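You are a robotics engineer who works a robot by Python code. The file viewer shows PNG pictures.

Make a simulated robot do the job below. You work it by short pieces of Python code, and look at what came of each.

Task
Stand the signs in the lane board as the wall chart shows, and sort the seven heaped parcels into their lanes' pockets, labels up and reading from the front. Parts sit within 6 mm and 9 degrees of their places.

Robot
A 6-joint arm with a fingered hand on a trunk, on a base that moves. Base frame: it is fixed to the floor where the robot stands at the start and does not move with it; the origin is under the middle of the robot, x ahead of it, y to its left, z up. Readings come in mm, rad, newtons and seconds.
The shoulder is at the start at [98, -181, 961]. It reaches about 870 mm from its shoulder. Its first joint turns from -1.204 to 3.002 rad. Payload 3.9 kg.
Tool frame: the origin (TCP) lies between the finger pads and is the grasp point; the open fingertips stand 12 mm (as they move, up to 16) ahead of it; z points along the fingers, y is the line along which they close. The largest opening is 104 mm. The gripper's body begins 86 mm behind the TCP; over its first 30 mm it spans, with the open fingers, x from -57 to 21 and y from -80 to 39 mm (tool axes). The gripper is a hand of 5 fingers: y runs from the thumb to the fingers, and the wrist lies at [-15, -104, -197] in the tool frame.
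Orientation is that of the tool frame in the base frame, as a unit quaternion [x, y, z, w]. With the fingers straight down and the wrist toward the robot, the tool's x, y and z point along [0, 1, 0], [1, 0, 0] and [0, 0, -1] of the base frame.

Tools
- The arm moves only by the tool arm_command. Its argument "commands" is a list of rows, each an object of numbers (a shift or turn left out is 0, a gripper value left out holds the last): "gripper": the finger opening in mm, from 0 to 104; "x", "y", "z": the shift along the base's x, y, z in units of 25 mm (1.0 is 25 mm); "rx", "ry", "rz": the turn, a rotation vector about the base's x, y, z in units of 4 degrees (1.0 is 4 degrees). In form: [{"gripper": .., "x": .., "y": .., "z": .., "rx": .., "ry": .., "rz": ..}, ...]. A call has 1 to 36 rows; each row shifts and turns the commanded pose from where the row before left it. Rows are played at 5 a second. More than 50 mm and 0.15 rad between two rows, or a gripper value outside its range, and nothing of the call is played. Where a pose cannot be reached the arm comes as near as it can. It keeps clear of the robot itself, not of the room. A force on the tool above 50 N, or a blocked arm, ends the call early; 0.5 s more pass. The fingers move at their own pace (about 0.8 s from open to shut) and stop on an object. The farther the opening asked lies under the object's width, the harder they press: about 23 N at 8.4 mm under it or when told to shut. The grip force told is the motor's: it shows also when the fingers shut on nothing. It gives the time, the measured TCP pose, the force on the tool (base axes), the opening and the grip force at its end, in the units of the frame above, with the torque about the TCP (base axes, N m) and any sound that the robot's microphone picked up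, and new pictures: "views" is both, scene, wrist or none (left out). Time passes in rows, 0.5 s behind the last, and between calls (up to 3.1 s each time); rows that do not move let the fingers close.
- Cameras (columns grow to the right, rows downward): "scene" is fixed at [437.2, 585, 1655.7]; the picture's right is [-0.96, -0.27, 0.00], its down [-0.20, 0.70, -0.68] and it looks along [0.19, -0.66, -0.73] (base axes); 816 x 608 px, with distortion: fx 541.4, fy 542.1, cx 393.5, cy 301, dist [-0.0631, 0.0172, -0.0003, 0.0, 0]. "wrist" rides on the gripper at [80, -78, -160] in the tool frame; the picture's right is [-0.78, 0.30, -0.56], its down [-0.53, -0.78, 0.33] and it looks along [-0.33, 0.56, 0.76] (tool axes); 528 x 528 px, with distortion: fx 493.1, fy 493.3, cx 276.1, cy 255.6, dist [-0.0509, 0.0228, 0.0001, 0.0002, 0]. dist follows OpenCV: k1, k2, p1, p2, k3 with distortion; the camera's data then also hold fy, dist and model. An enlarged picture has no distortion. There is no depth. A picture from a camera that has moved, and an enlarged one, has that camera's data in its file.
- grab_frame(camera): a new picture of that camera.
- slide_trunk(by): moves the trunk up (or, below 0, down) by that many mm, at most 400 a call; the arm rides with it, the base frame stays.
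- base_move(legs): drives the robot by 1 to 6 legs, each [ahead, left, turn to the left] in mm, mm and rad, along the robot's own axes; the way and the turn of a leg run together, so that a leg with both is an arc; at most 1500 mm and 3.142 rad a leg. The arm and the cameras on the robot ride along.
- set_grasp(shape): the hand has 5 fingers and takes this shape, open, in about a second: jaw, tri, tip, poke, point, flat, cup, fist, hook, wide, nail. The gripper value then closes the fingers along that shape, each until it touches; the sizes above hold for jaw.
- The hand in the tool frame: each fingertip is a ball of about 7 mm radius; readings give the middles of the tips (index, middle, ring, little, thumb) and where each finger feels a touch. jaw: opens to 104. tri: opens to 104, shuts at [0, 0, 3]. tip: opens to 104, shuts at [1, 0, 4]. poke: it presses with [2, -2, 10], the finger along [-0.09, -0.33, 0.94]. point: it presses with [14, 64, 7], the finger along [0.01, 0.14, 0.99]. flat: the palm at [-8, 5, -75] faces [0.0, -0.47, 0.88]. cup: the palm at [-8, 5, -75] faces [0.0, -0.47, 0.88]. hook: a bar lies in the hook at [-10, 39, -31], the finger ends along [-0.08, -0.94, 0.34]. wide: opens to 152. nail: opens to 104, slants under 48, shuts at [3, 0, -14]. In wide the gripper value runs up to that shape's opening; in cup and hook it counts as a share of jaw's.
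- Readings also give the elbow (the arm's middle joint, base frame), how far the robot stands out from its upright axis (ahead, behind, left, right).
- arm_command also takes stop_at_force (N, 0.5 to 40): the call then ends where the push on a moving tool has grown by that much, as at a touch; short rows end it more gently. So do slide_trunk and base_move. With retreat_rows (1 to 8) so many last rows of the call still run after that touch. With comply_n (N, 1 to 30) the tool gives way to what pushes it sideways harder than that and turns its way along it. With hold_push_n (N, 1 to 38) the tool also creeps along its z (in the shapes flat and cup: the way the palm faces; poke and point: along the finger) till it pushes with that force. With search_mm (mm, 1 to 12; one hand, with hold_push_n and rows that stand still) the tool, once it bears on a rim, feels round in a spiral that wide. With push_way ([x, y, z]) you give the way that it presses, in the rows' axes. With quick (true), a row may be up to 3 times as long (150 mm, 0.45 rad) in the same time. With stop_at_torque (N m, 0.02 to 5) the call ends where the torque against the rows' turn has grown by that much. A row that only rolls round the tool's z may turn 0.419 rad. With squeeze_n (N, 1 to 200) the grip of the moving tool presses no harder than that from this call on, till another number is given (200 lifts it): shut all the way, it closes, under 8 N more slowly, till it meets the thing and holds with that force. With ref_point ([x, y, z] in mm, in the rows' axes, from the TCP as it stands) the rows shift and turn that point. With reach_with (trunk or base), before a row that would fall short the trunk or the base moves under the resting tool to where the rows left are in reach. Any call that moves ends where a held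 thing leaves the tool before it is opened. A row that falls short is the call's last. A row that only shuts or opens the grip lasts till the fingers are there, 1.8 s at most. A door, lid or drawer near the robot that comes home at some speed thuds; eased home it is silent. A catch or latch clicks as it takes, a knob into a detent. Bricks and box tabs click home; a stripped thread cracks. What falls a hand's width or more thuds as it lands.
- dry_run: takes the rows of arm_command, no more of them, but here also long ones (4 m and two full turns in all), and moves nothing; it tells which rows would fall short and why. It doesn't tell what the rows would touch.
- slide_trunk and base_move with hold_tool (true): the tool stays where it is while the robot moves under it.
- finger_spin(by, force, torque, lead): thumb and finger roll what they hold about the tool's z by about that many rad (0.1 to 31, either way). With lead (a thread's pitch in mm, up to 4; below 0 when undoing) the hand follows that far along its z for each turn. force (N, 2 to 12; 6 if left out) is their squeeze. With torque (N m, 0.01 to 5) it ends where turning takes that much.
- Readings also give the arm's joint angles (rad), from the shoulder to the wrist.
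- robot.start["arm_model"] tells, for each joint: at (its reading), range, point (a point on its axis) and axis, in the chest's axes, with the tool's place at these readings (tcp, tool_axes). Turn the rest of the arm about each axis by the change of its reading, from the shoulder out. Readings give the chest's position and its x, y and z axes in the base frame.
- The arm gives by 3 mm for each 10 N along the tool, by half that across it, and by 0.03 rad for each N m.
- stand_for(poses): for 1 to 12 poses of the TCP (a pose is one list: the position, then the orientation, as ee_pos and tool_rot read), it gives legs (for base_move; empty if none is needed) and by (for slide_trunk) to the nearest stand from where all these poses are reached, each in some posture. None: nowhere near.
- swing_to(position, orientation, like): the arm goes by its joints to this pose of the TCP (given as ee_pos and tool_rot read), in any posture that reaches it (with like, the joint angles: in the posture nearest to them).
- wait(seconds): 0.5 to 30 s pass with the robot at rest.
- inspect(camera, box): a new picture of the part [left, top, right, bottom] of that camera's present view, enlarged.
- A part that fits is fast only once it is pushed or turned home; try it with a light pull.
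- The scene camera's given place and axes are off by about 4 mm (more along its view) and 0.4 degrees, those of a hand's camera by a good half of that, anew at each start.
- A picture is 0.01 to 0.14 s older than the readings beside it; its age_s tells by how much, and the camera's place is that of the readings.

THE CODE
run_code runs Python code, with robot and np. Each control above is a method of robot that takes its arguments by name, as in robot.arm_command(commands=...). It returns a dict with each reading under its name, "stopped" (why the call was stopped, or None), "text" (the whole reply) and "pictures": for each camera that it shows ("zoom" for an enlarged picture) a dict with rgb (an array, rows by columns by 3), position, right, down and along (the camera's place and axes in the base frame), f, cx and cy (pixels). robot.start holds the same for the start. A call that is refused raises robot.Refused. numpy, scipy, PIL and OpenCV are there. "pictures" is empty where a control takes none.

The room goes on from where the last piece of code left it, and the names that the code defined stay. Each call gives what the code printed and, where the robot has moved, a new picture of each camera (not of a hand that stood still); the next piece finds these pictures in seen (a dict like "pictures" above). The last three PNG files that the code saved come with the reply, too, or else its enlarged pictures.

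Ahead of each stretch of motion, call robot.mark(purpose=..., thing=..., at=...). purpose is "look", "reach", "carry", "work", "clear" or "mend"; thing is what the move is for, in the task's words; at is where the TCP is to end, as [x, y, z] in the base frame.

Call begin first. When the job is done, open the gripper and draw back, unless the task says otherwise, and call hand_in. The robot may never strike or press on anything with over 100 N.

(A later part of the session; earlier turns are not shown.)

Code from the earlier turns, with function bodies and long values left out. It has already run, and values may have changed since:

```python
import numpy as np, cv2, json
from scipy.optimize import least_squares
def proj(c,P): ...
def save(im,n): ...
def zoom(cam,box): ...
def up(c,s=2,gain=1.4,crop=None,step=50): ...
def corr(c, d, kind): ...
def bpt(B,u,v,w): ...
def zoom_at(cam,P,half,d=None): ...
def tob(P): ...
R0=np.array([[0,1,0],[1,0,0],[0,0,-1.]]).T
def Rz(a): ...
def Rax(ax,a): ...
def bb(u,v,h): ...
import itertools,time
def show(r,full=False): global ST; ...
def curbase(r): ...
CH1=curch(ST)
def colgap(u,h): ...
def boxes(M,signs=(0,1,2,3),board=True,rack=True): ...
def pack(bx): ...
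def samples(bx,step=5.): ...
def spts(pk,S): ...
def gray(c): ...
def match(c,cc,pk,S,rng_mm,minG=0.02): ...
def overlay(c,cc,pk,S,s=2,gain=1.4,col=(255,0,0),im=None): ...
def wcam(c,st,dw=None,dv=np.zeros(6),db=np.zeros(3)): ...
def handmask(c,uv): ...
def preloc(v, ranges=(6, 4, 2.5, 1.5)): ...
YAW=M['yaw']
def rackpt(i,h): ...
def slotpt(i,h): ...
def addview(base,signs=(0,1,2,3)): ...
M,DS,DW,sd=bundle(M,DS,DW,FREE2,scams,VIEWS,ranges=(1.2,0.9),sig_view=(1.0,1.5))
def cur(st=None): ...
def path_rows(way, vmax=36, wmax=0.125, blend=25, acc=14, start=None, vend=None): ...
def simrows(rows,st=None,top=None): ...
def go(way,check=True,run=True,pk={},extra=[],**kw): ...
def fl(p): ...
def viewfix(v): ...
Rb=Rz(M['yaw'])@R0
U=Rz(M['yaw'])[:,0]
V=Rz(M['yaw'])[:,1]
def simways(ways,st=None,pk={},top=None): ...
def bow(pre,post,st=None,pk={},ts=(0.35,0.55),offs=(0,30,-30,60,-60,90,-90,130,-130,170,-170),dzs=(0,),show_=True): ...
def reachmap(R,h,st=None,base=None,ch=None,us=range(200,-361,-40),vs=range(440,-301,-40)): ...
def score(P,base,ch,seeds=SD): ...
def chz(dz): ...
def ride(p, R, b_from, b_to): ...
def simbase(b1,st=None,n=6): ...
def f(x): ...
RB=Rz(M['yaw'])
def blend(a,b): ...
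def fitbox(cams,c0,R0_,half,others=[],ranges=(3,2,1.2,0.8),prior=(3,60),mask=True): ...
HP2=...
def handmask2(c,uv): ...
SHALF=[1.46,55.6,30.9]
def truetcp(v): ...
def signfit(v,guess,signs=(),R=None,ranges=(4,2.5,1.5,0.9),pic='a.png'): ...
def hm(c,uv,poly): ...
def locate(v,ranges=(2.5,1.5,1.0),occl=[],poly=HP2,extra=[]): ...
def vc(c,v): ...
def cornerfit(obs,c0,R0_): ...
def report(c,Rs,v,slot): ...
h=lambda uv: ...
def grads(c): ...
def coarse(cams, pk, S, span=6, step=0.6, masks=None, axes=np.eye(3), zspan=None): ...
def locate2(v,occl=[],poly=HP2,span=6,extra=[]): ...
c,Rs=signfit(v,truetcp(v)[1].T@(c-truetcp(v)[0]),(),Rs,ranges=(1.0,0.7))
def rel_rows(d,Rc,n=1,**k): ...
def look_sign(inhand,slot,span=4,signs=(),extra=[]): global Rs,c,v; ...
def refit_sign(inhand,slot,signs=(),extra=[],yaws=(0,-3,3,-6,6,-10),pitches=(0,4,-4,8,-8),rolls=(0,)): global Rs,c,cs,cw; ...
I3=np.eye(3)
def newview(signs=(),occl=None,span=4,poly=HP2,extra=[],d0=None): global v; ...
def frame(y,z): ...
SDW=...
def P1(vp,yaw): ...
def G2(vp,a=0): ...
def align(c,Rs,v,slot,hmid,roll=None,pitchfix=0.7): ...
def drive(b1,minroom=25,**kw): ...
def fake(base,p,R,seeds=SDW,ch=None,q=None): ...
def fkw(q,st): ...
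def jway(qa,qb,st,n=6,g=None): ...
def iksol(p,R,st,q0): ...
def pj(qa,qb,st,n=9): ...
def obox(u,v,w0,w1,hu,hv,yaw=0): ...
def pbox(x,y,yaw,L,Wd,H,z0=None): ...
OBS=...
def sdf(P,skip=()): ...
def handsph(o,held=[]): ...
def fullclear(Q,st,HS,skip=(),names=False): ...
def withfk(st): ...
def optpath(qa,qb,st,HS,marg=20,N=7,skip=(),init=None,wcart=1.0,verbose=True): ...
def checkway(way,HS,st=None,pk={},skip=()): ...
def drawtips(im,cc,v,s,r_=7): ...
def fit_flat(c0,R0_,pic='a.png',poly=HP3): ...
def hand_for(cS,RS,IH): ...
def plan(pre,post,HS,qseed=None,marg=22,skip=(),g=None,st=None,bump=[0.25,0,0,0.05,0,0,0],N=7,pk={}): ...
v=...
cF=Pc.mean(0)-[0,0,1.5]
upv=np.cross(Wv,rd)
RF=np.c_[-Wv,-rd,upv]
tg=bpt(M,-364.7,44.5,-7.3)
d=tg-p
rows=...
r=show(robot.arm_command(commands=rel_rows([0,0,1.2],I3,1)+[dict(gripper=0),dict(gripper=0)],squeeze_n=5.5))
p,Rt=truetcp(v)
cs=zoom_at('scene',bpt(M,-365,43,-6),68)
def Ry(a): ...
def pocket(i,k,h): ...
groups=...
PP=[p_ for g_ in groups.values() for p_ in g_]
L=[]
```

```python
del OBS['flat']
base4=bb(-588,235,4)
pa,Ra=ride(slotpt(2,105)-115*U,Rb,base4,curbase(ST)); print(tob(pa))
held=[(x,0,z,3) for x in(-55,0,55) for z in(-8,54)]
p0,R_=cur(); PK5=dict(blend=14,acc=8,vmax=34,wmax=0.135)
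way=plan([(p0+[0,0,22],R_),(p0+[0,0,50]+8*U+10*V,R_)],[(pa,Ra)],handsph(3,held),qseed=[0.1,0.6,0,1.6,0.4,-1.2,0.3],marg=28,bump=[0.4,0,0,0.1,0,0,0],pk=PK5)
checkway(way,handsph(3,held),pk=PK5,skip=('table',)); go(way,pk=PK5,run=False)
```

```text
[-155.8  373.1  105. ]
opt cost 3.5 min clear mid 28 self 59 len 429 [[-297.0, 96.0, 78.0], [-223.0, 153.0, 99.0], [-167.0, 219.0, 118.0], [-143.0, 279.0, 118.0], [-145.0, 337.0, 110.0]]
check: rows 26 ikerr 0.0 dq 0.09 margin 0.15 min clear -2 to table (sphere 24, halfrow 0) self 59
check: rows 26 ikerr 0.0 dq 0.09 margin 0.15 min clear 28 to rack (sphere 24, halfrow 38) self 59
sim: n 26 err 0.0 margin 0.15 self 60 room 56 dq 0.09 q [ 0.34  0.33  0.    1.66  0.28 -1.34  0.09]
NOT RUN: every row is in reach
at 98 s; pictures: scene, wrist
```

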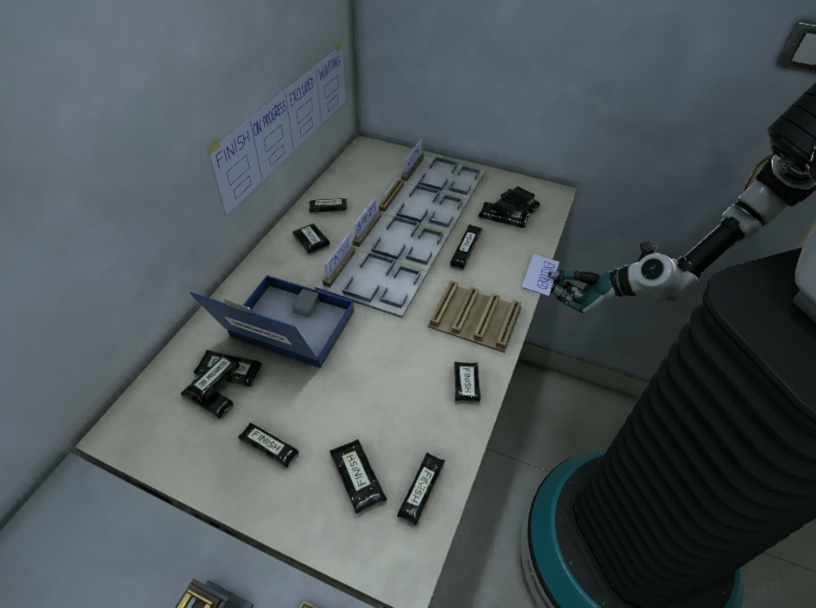

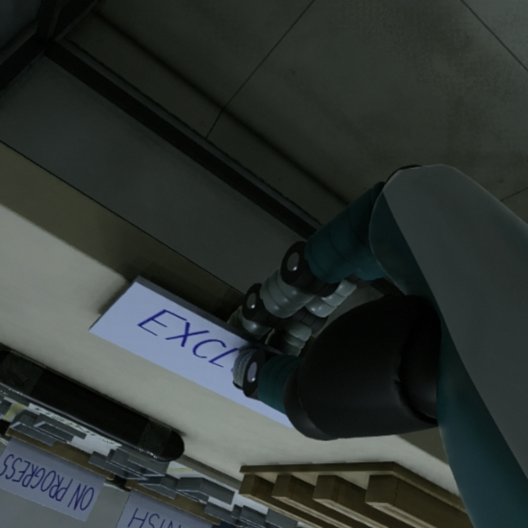

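```python
robot.mark(purpose='carry',thing='EXCLUDED sign',at=fl(slotpt(2,53)))
r=go(way,pk=PK5); print(r['fingertips'])
if 'touch' in r['text']:
    r=drive(base4); BASE=4; print(r['fingertips'])
    if 'touch' in r['text'] and not r['stopped']:
        above=slotpt(2,79)+[3.5,0,-1.5]+2*U
        r=go([(above+[0,0,10]-25*U,Rb),(above,Rb)],pk=dict(blend=10,acc=10,vmax=30)); print(r['fingertips'])
        SG=[(slotpt(i,31),np.array(SHALF),RB,'') for i in(0,1,3)]
        IH=(np.array([0,-2,23.5]),R0.T); newview(occl=IH,span=8,d0=np.array([-3,0,1.5,0,0,0])); print(viewfix(v)); IH=refit_sign(IH,2,pitches=(0,4,-4),rolls=(0,4,-4),yaws=(0,-4,4,-8))
```

```text
sim: n 26 err 0.0 margin 0.15 self 60 room 56 dq 0.09 q [ 0.34  0.33  0.    1.66  0.28 -1.34  0.09]
t 104.6 stop None | p [574.8, -38.1, 914.7] F [0.2, -0.1, -1.2] w 0.0 ff 5.4 q [ 0.33  0.33  0.    1.68  0.28 -1.35  0.09]
    touch: [[8.1, -0.4, 5.1], [-8.3, 2.4, 3.0], -, -, [1.1, -1.5, 4.2]]
    joints allow a turn about the tool's z of: [2.443, -1.745]
[[9.0, 3.8, 5.0], [-8.8, 8.2, 3.7], [-24.9, -5.2, -65.7], [-37.4, -6.1, -70.3], [-0.4, -8.3, 3.5]]
drive: room 121 column 80
t 107.3 stop None | p [627.6, -500.7, 914.1] F [-0.4, -0.1, 0.0] w 0.0 ff 5.6 q [ 0.33  0.33  0.    1.68  0.28 -1.35  0.09]
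    touch: [[6.6, -1.7, 3.9], [-10.9, 2.8, 3.6], -, -, [1.2, -3.2, 3.9]]
base at [-591.9  240.6] 3.5
[[7.4, 3.0, 3.8], [-8.1, 8.3, 3.9], [-24.9, -5.2, -65.7], [-37.4, -6.1, -70.3], [-1.3, -7.8, 3.5]]
sim: n 7 err 0.0 margin 0.61 self 73 room 122 dq 0.17 q [ 0.77  0.21  0.    0.9   0.2  -1.03 -0.08]
t 109.1 stop None | p [748.2, -510.5, 888.1] F [-1.0, 0.2, 0.1] w 0.0 ff 5.6 q [ 0.76  0.21  0.    0.94  0.19 -1.05 -0.07]
    touch: [[6.6, -2.1, 3.7], [-9.7, 1.7, 4.3], -, -, [1.5, -2.8, 3.9]]
    joints allow a turn about the tool's z of: [1.047, -0.524]
[[7.4, 3.0, 3.8], [-9.0, 8.1, 3.8], [-24.9, -5.2, -65.7], [-37.4, -6.1, -70.3], [-0.3, -9.3, 3.5]]
coarse [-0.8 -0.8 -0.8] 0.95 361 view [-4.2 -0.6  2.  -0.2  0.1  1.6] 271 0.13
[ 4.2  0.6 -2. ]
(98, 0.17) [306, 306, 303, 291, 282, 281]
sign in tool [ 1.6 -5.6 23.2] tilt uvw [5.  4.3 4.6]
  bottom corner 1 rel. slot mouth (u,v,w) [-12.5   4.7  15.2]
  bottom corner -1 rel. slot mouth (u,v,w) [-4.   5.5  5.2]
at 109 s; pictures: scene, wrist, a.png
```

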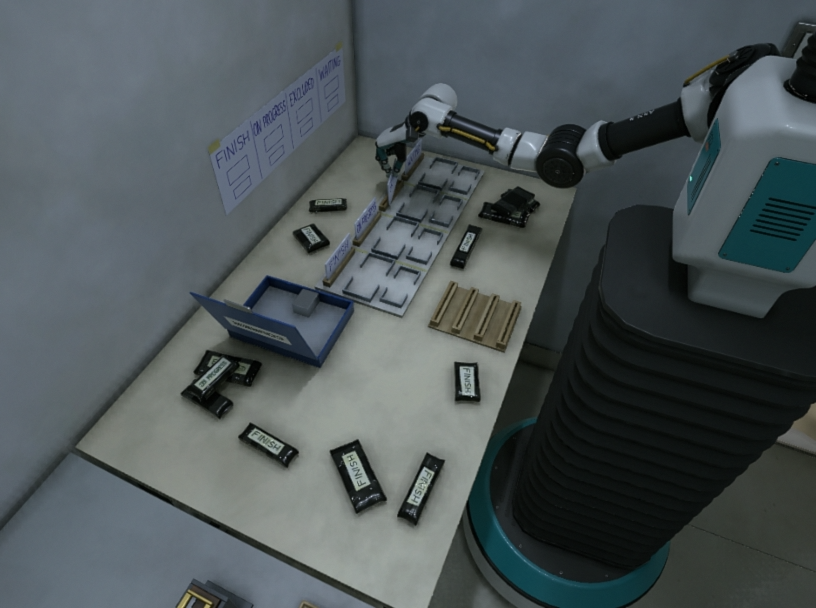

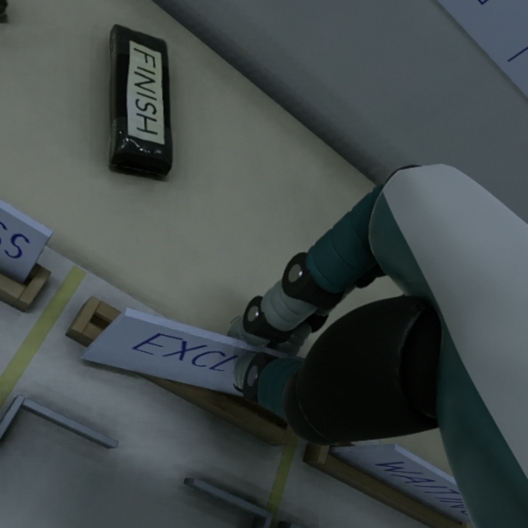

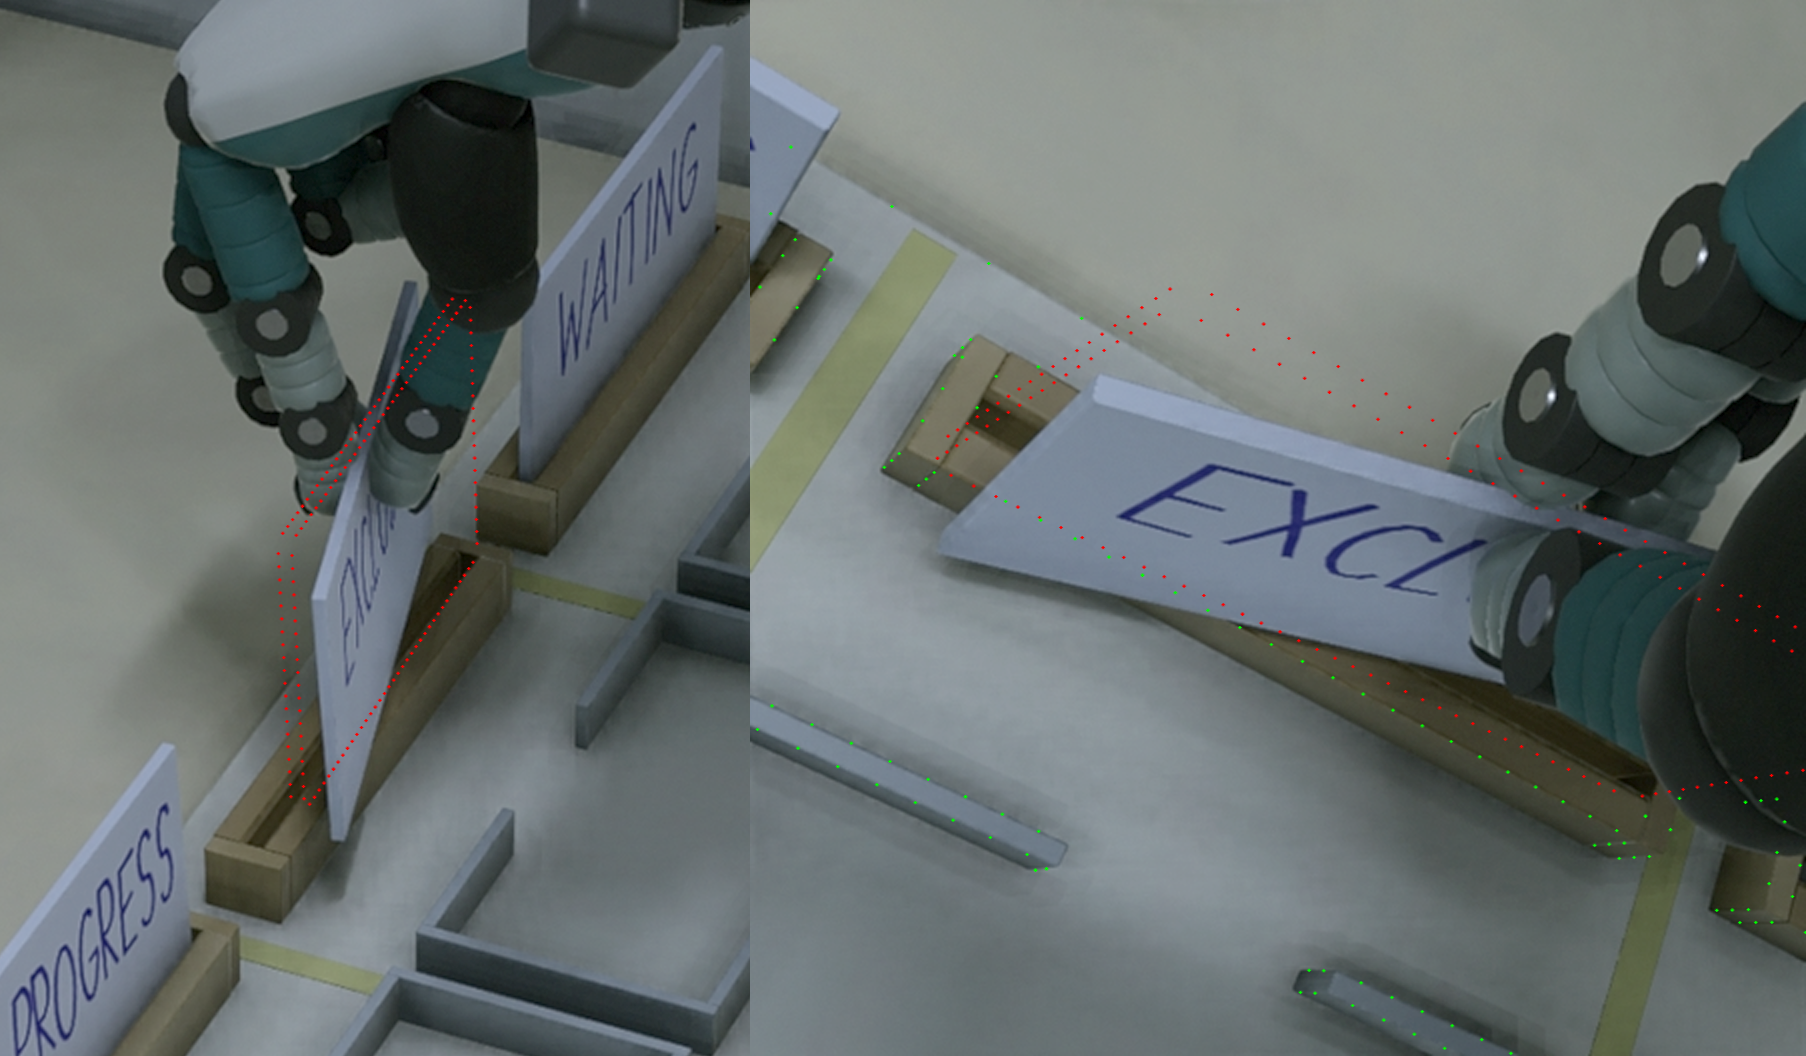

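```python
zs2b=zoom('wrist',[50,10,230,190]); VS2b=v
IH=refit_sign((np.array([0,-1.5,23.5]),R0.T),2,pitches=(0,4,-4),rolls=(0,3,-3),yaws=(11,14,17))
```

```text
(212, 0.1) [848, 836, 793, 603, 587, 574]
sign in tool [-0.3 -3.2 27.4] tilt uvw [-2.1  2.9 13.9]
  bottom corner 1 rel. slot mouth (u,v,w) [-18.2  -2.5   4.1]
  bottom corner -1 rel. slot mouth (u,v,w) [8.6 0.9 7.5]
at 109 s; pictures: a.png
```

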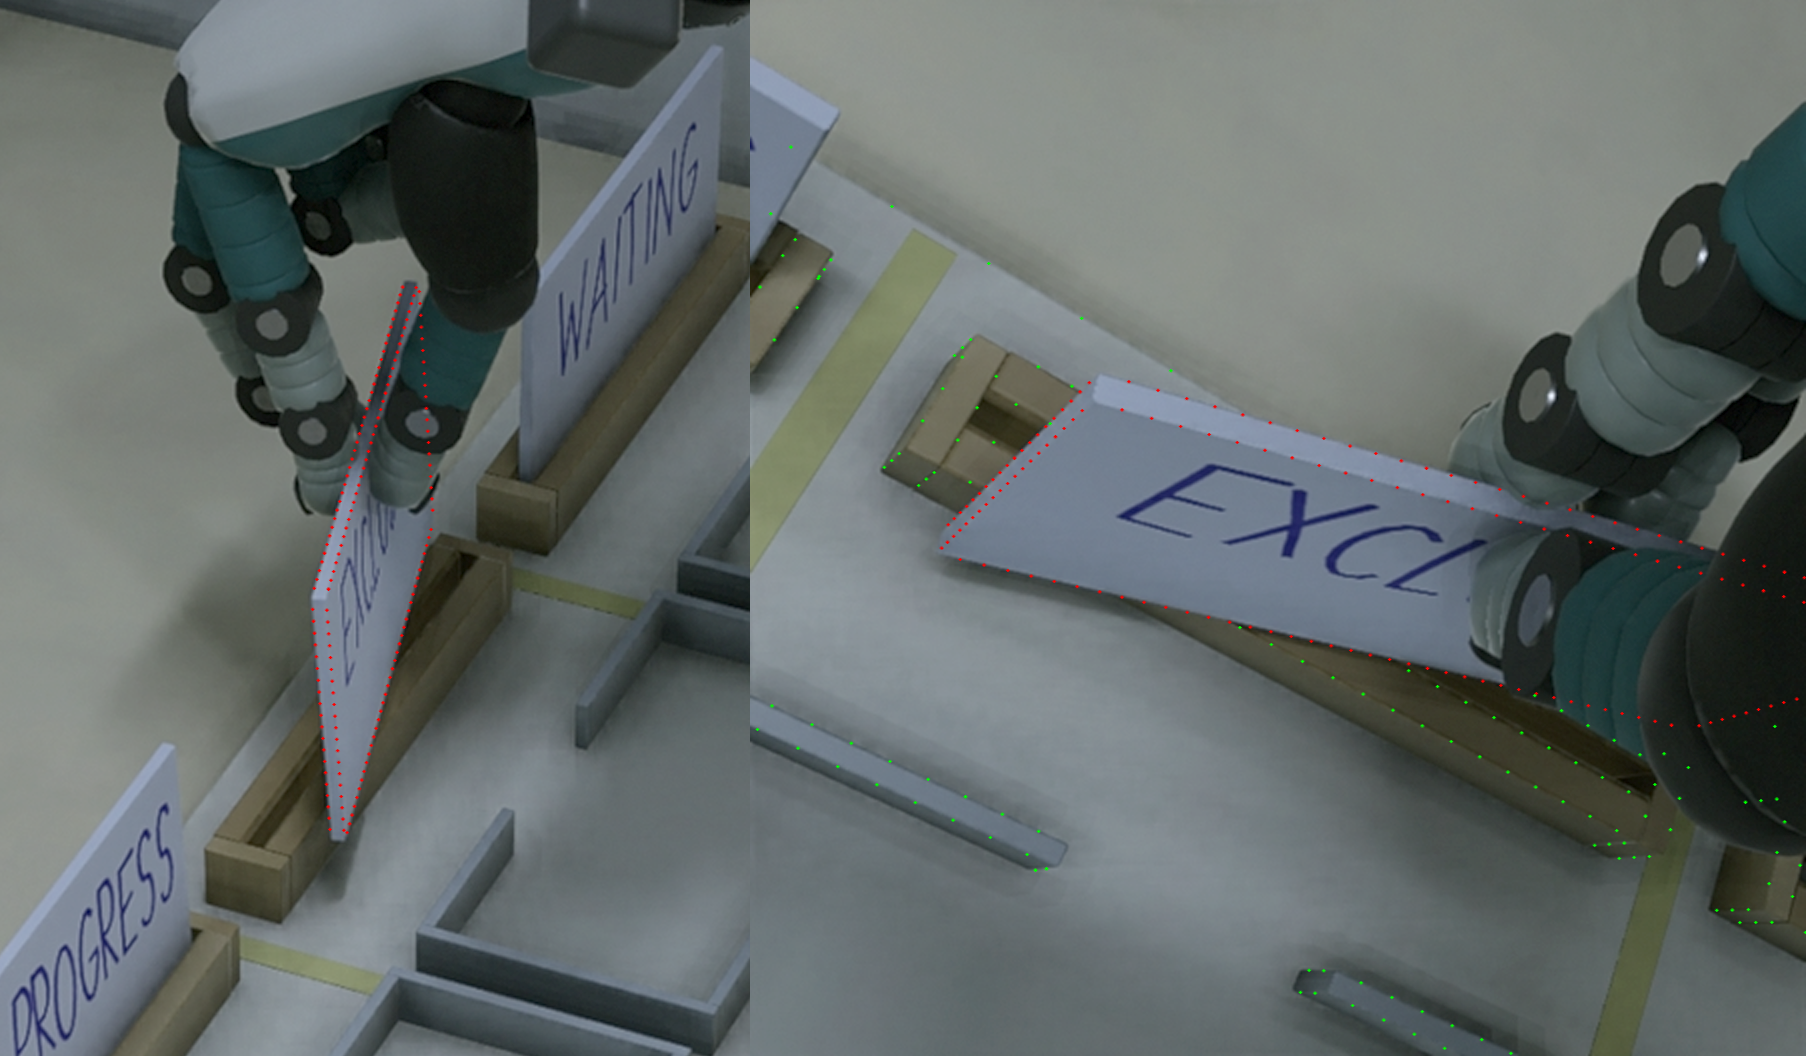

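```python
d,Rc=align(c,Rs,v,2,3.2,roll=-1.2,pitchfix=0.5); print(d)
r=show(robot.arm_command(commands=rel_rows(d,Rc,3)))
newview(occl=IH,span=3); IH=refit_sign(IH,2,yaws=(0,-3,3),pitches=(0,-3,3))
```

```text
[ 3.6 -1.5 -2.5]
t 110.2 stop None | p [751.6, -513.1, 886.0] F [0.4, -0.1, 0.6] w 0.0 ff 5.3 q [ 0.74  0.16  0.    0.92 -0.02 -1.01  0.25]
    touch: [[7.2, -1.5, 3.8], [-10.2, 2.8, 2.5], -, -, [0.5, -3.4, 3.2]]
    joints allow a turn about the tool's z of: [0.873, -0.873]
coarse [-0.9 -0.3 -0.6] 0.93 251 view [-5.  -0.9  1.4 -0.5  0.4  1.1] 249 0.14
(200, 0.1) [800, 784, 700, 662, 593, 574]
sign in tool [ 0.6 -3.  27.2] tilt uvw [-1.3  1.8 -0.8]
  bottom corner 1 rel. slot mouth (u,v,w) [ 0.4 -0.6  2. ]
  bottom corner -1 rel. slot mouth (u,v,w) [-1.2 -0.5  4.5]
at 110 s; pictures: scene, wrist, a.png
```

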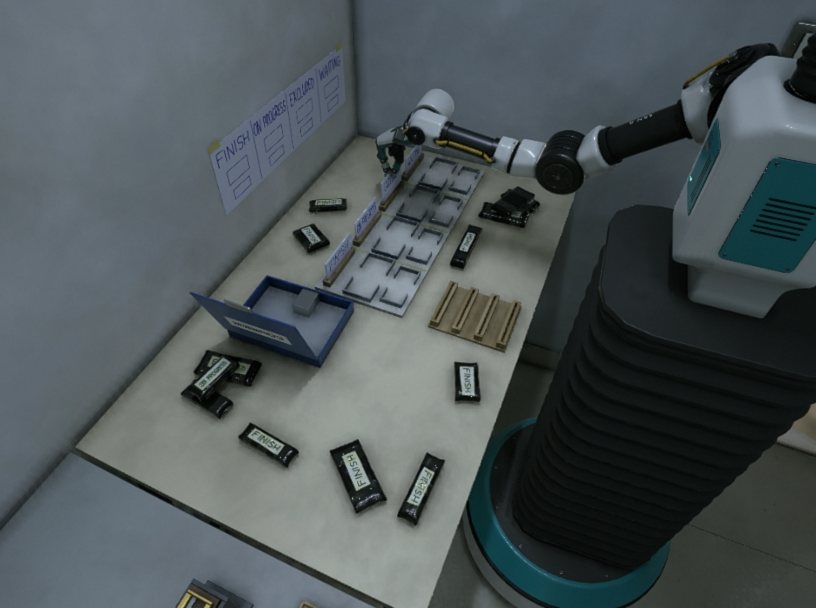

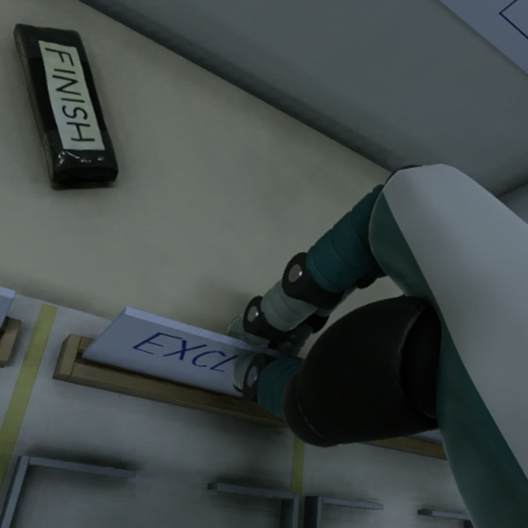

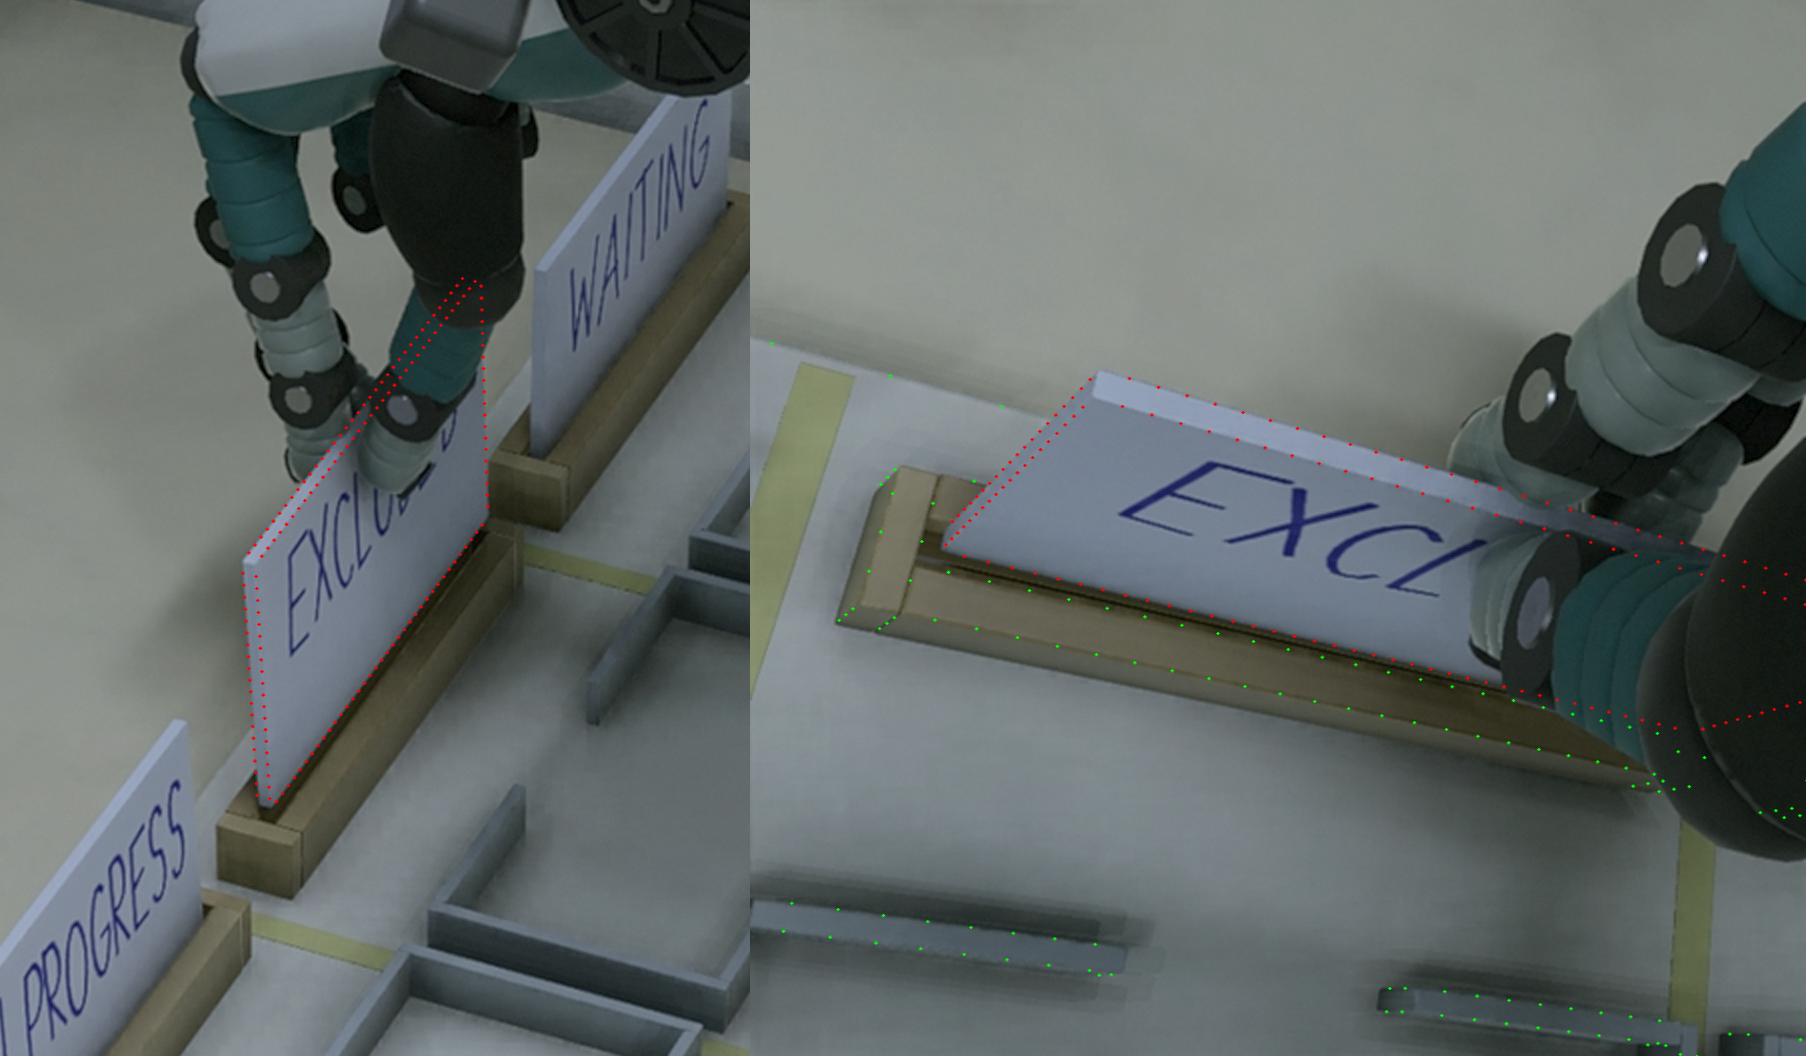

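```python
zs2c=zoom('wrist',[0,10,190,200]); VS2c=v
rows=rel_rows(0.4*U+0.5*V+[0,0,-1.2],Rz(0.7))+[dict(z=-0.06)]*3+rel_rows([0,0,-12.0],Rax(U,0.6),4)
z0=cur()[0][2]
r=show(robot.arm_command(commands=rows,stop_at_force=2.5)); print('sank',z0-cur()[0][2])
newview(occl=IH,span=3); IH=refit_sign(IH,2,yaws=(0,),pitches=(0,-3,3))
```

```text
t 112.2 stop None | p [753.1, -512.6, 868.4] F [0.1, 0.0, -0.7] w 0.0 ff 5.3 q [ 0.75  0.17  0.    0.86  0.   -0.95  0.23]
    touch: [[7.3, -2.3, 4.5], [-9.7, 1.6, 3.4], -, -, [1.2, -2.9, 3.8]]
    joints allow a turn about the tool's z of: [0.873, -0.698]
sank 17.600000000000023
coarse [0.9 1.8 0.9] 0.93 247 view [-4.2  1.   2.8  0.9  0.   0.6] 238 0.14
(133, 0.12) [493, 486, 439]
sign in tool [-1.9 -4.3 29. ] tilt uvw [0.3 3.5 0.1]
  bottom corner 1 rel. slot mouth (u,v,w) [ -1.2   1.3 -14.5]
  bottom corner -1 rel. slot mouth (u,v,w) [ -1.2   1.3 -15.1]
at 112 s; pictures: scene, wrist, a.png
```

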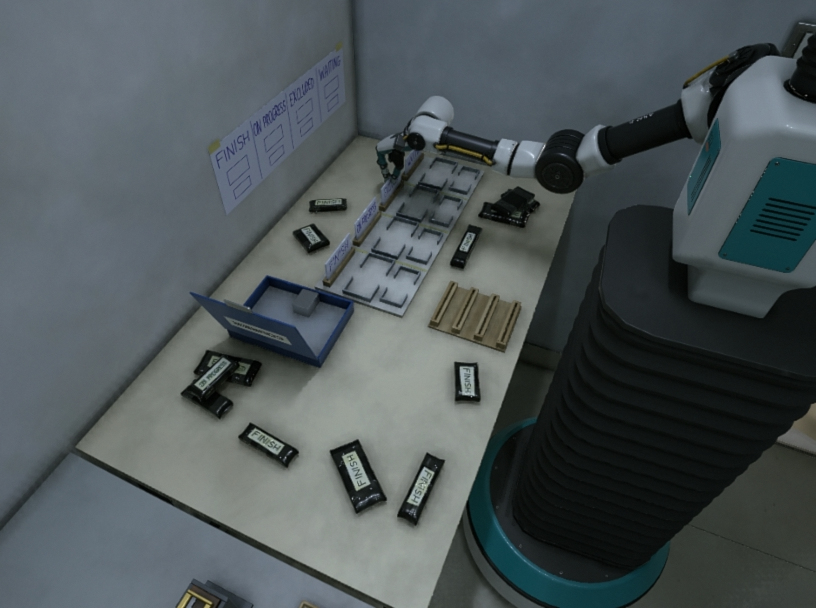

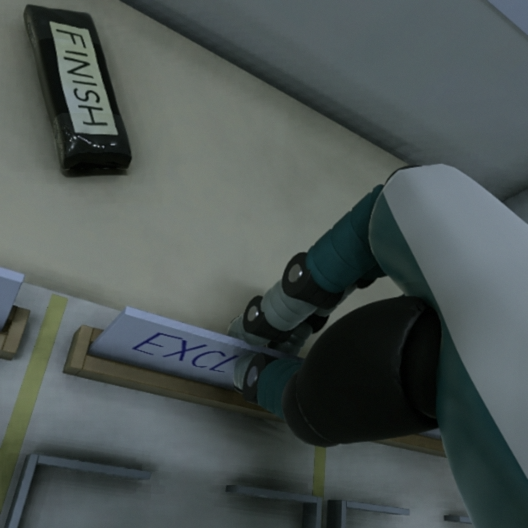

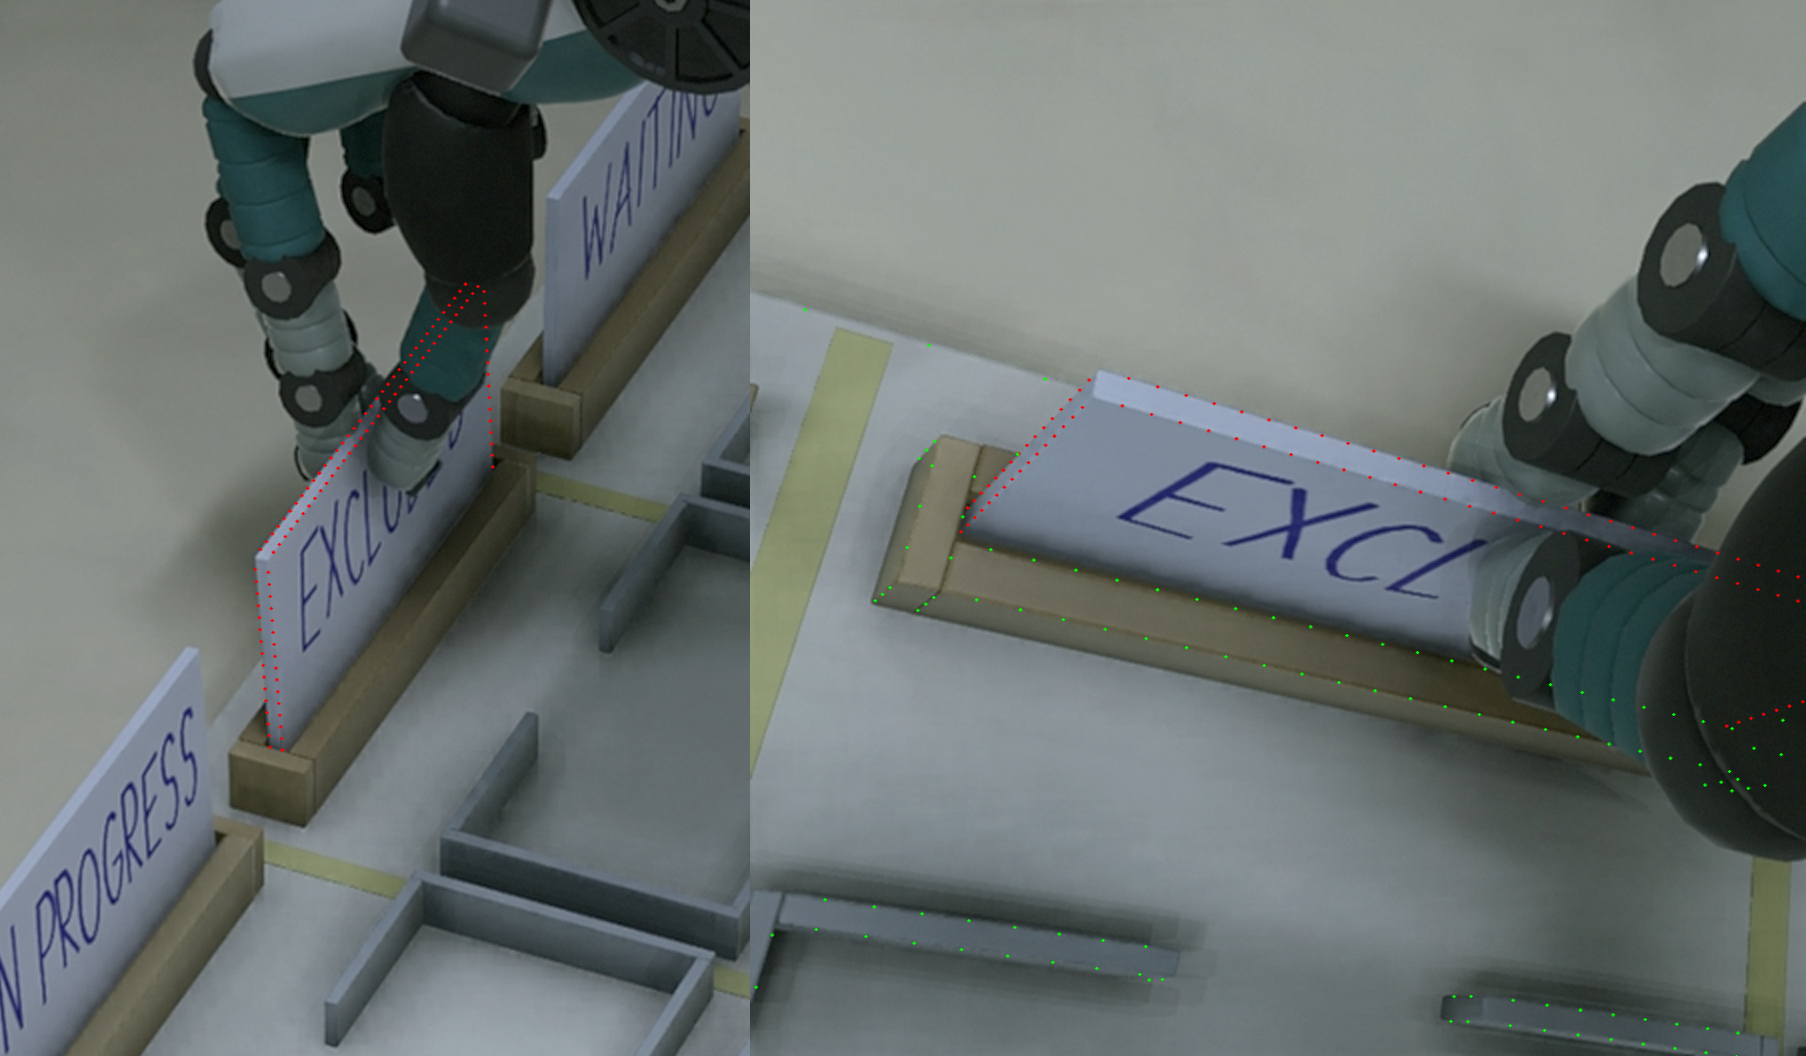

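```python
robot.mark(purpose='clear',thing='EXCLUDED sign',at=fl(cur()[0]+[0,0,40]))
r=show(robot.arm_command(commands=[dict(gripper=22)]))
cs2=zoom_at('scene',[888,-435,812],68)
save(np.hstack([up(zs2b,2,2.0),up(zs2c,2,2.0)]),'a.png'); u_,v_=proj(corr(cs2,DS,0),[888,-435,812]).astype(int); save(up(cs2,4,2.0,crop=(u_-150,v_-90,u_+150,v_+90),step=20),'b.png')
```

```text
t 113.7 stop None | p [753.2, -512.3, 868.5] F [-0.8, -0.2, 0.3] w 22.5 ff 0.0 q [ 0.75  0.16  0.    0.86  0.   -0.95  0.24]
    mean force: [0.14, 0.02, -0.29]
    joints allow a turn about the tool's z of: [0.873, -0.698]
at 114 s; pictures: scene, wrist, b.png
```

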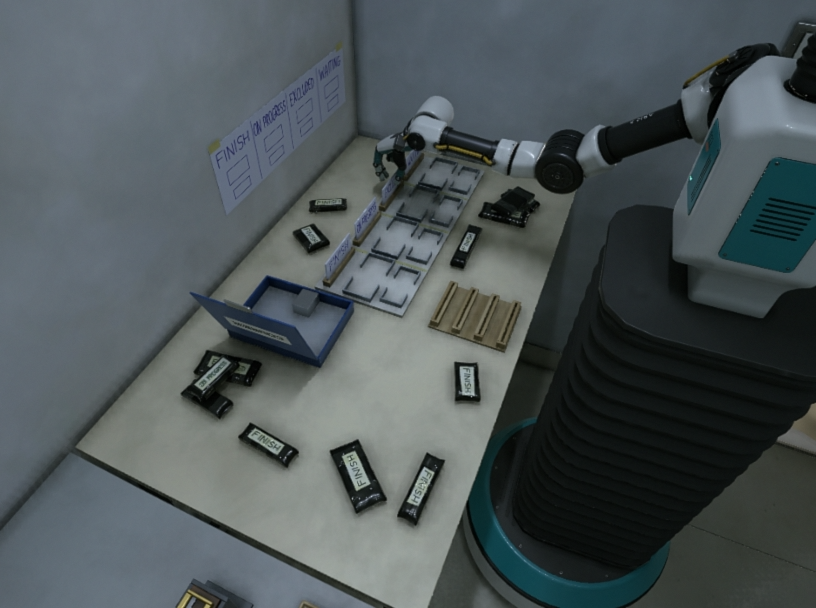

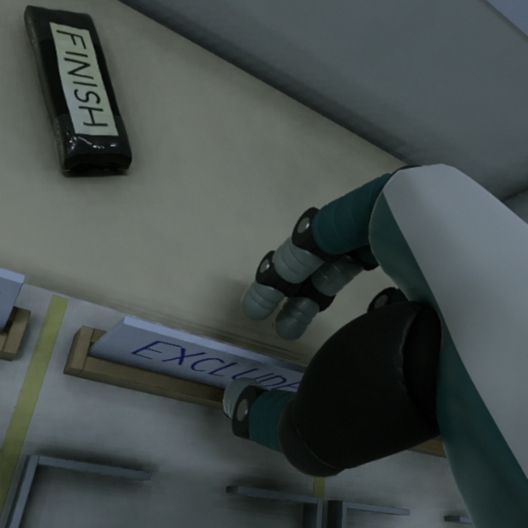

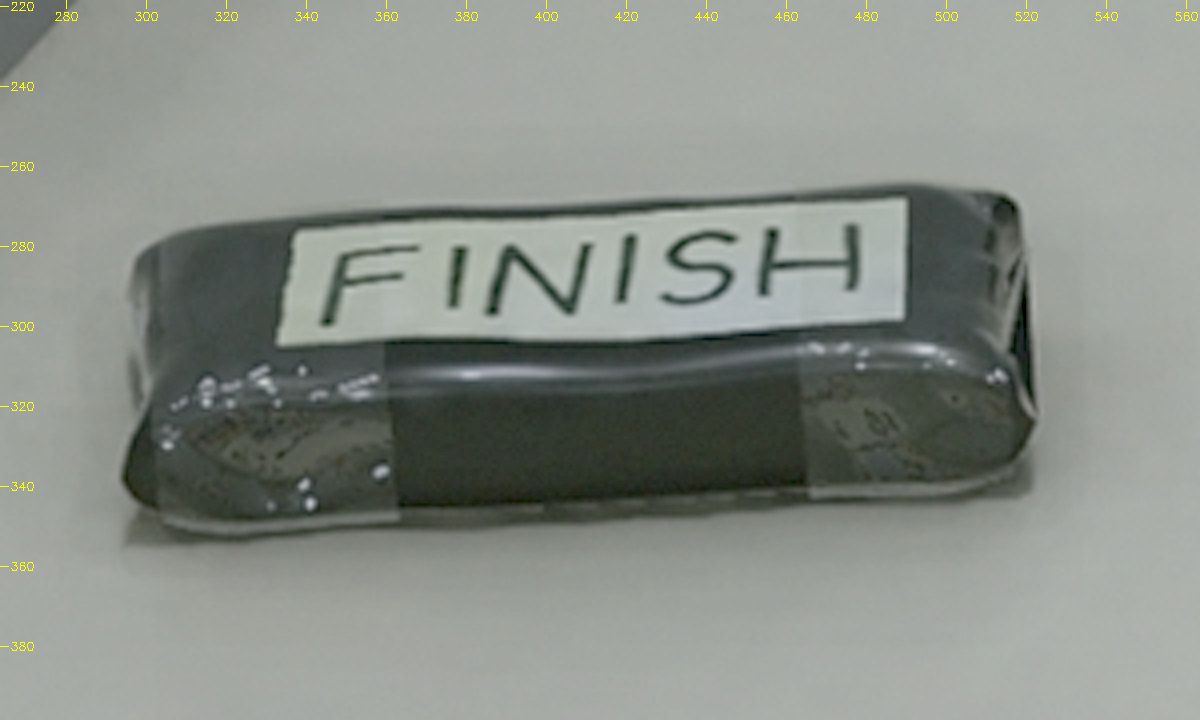

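```python
def signlean(i,extra_cams=[]):
    cs=zoom_at('scene',slotpt(i,35),68); cams=[(cs,corr(cs,DS,0),0)]+extra_cams; oth=boxes(M,()); best=[]
    for t in(-9,-6,-3,0,3,6,9):
        R_=Rax(V,t)@RB; c_=slotpt(i,7)+R_@[0,0,24]
        S=samples([(c_,np.array(SHALF),R_,'sign')],3.)
        def mk(x): R=Rz(x[3])@Rax(V,x[2])@RB; return [(slotpt(i,0)+x[0]*U+x[1]*V+R@[0,0,31],np.array(SHALF),R,'sign')]
        x=np.array([-7*np.tan(np.radians(t)),0,t,0.])
        for rg in(1.5,1.0,0.7):
            pk=pack(mk(x)+oth); ms=[(cc,match(c_1,cc,pk,S,rg)) for c_1,cc,_ in cams]; ms=[m for m in ms if m[1] is not None]
            def f(x):
                P=spts(pack(mk(x)),S)[0]; e=np.concatenate([((proj(cc,P[k])-uv)*n).sum(1)*mm/(rg/4) for cc,(k,uv,n,mm) in ms]); return np.r_[np.sign(e)*np.sqrt(np.log1p(e*e))*.5,x/[2,2,10,1.5]]
            s=least_squares(f,x,max_nfev=15); x=s.x
        best.append((len(s.fun)/(np.std(s.fun)/.5*rg/4+.15),x))
    best.sort(key=lambda b:-b[0]); x=best[0][1]; print('sign',i,'foot du,dv %.1f %.1f lean %.1f yaw %.1f'%tuple(x)); return overlay(cs,cams[0][1],pack(mk(x)+oth),S,1)[150:480,280:540]
save(np.hstack([signlean(i) for i in range(4)]),'a.png')
save(up(zs2b,2,2.0),'b.png'); save(up(zs2c,2,2.0),'c.png')
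```

```text
sign 0 foot du,dv -0.5 0.9 lean 0.1 yaw 0.2
sign 1 foot du,dv -0.6 0.8 lean 3.1 yaw 0.1
sign 2 foot du,dv -0.5 1.1 lean 0.2 yaw 0.1
sign 3 foot du,dv -0.4 -0.2 lean 0.4 yaw 0.1
at 114 s; pictures: a.png, b.png, c.png
```

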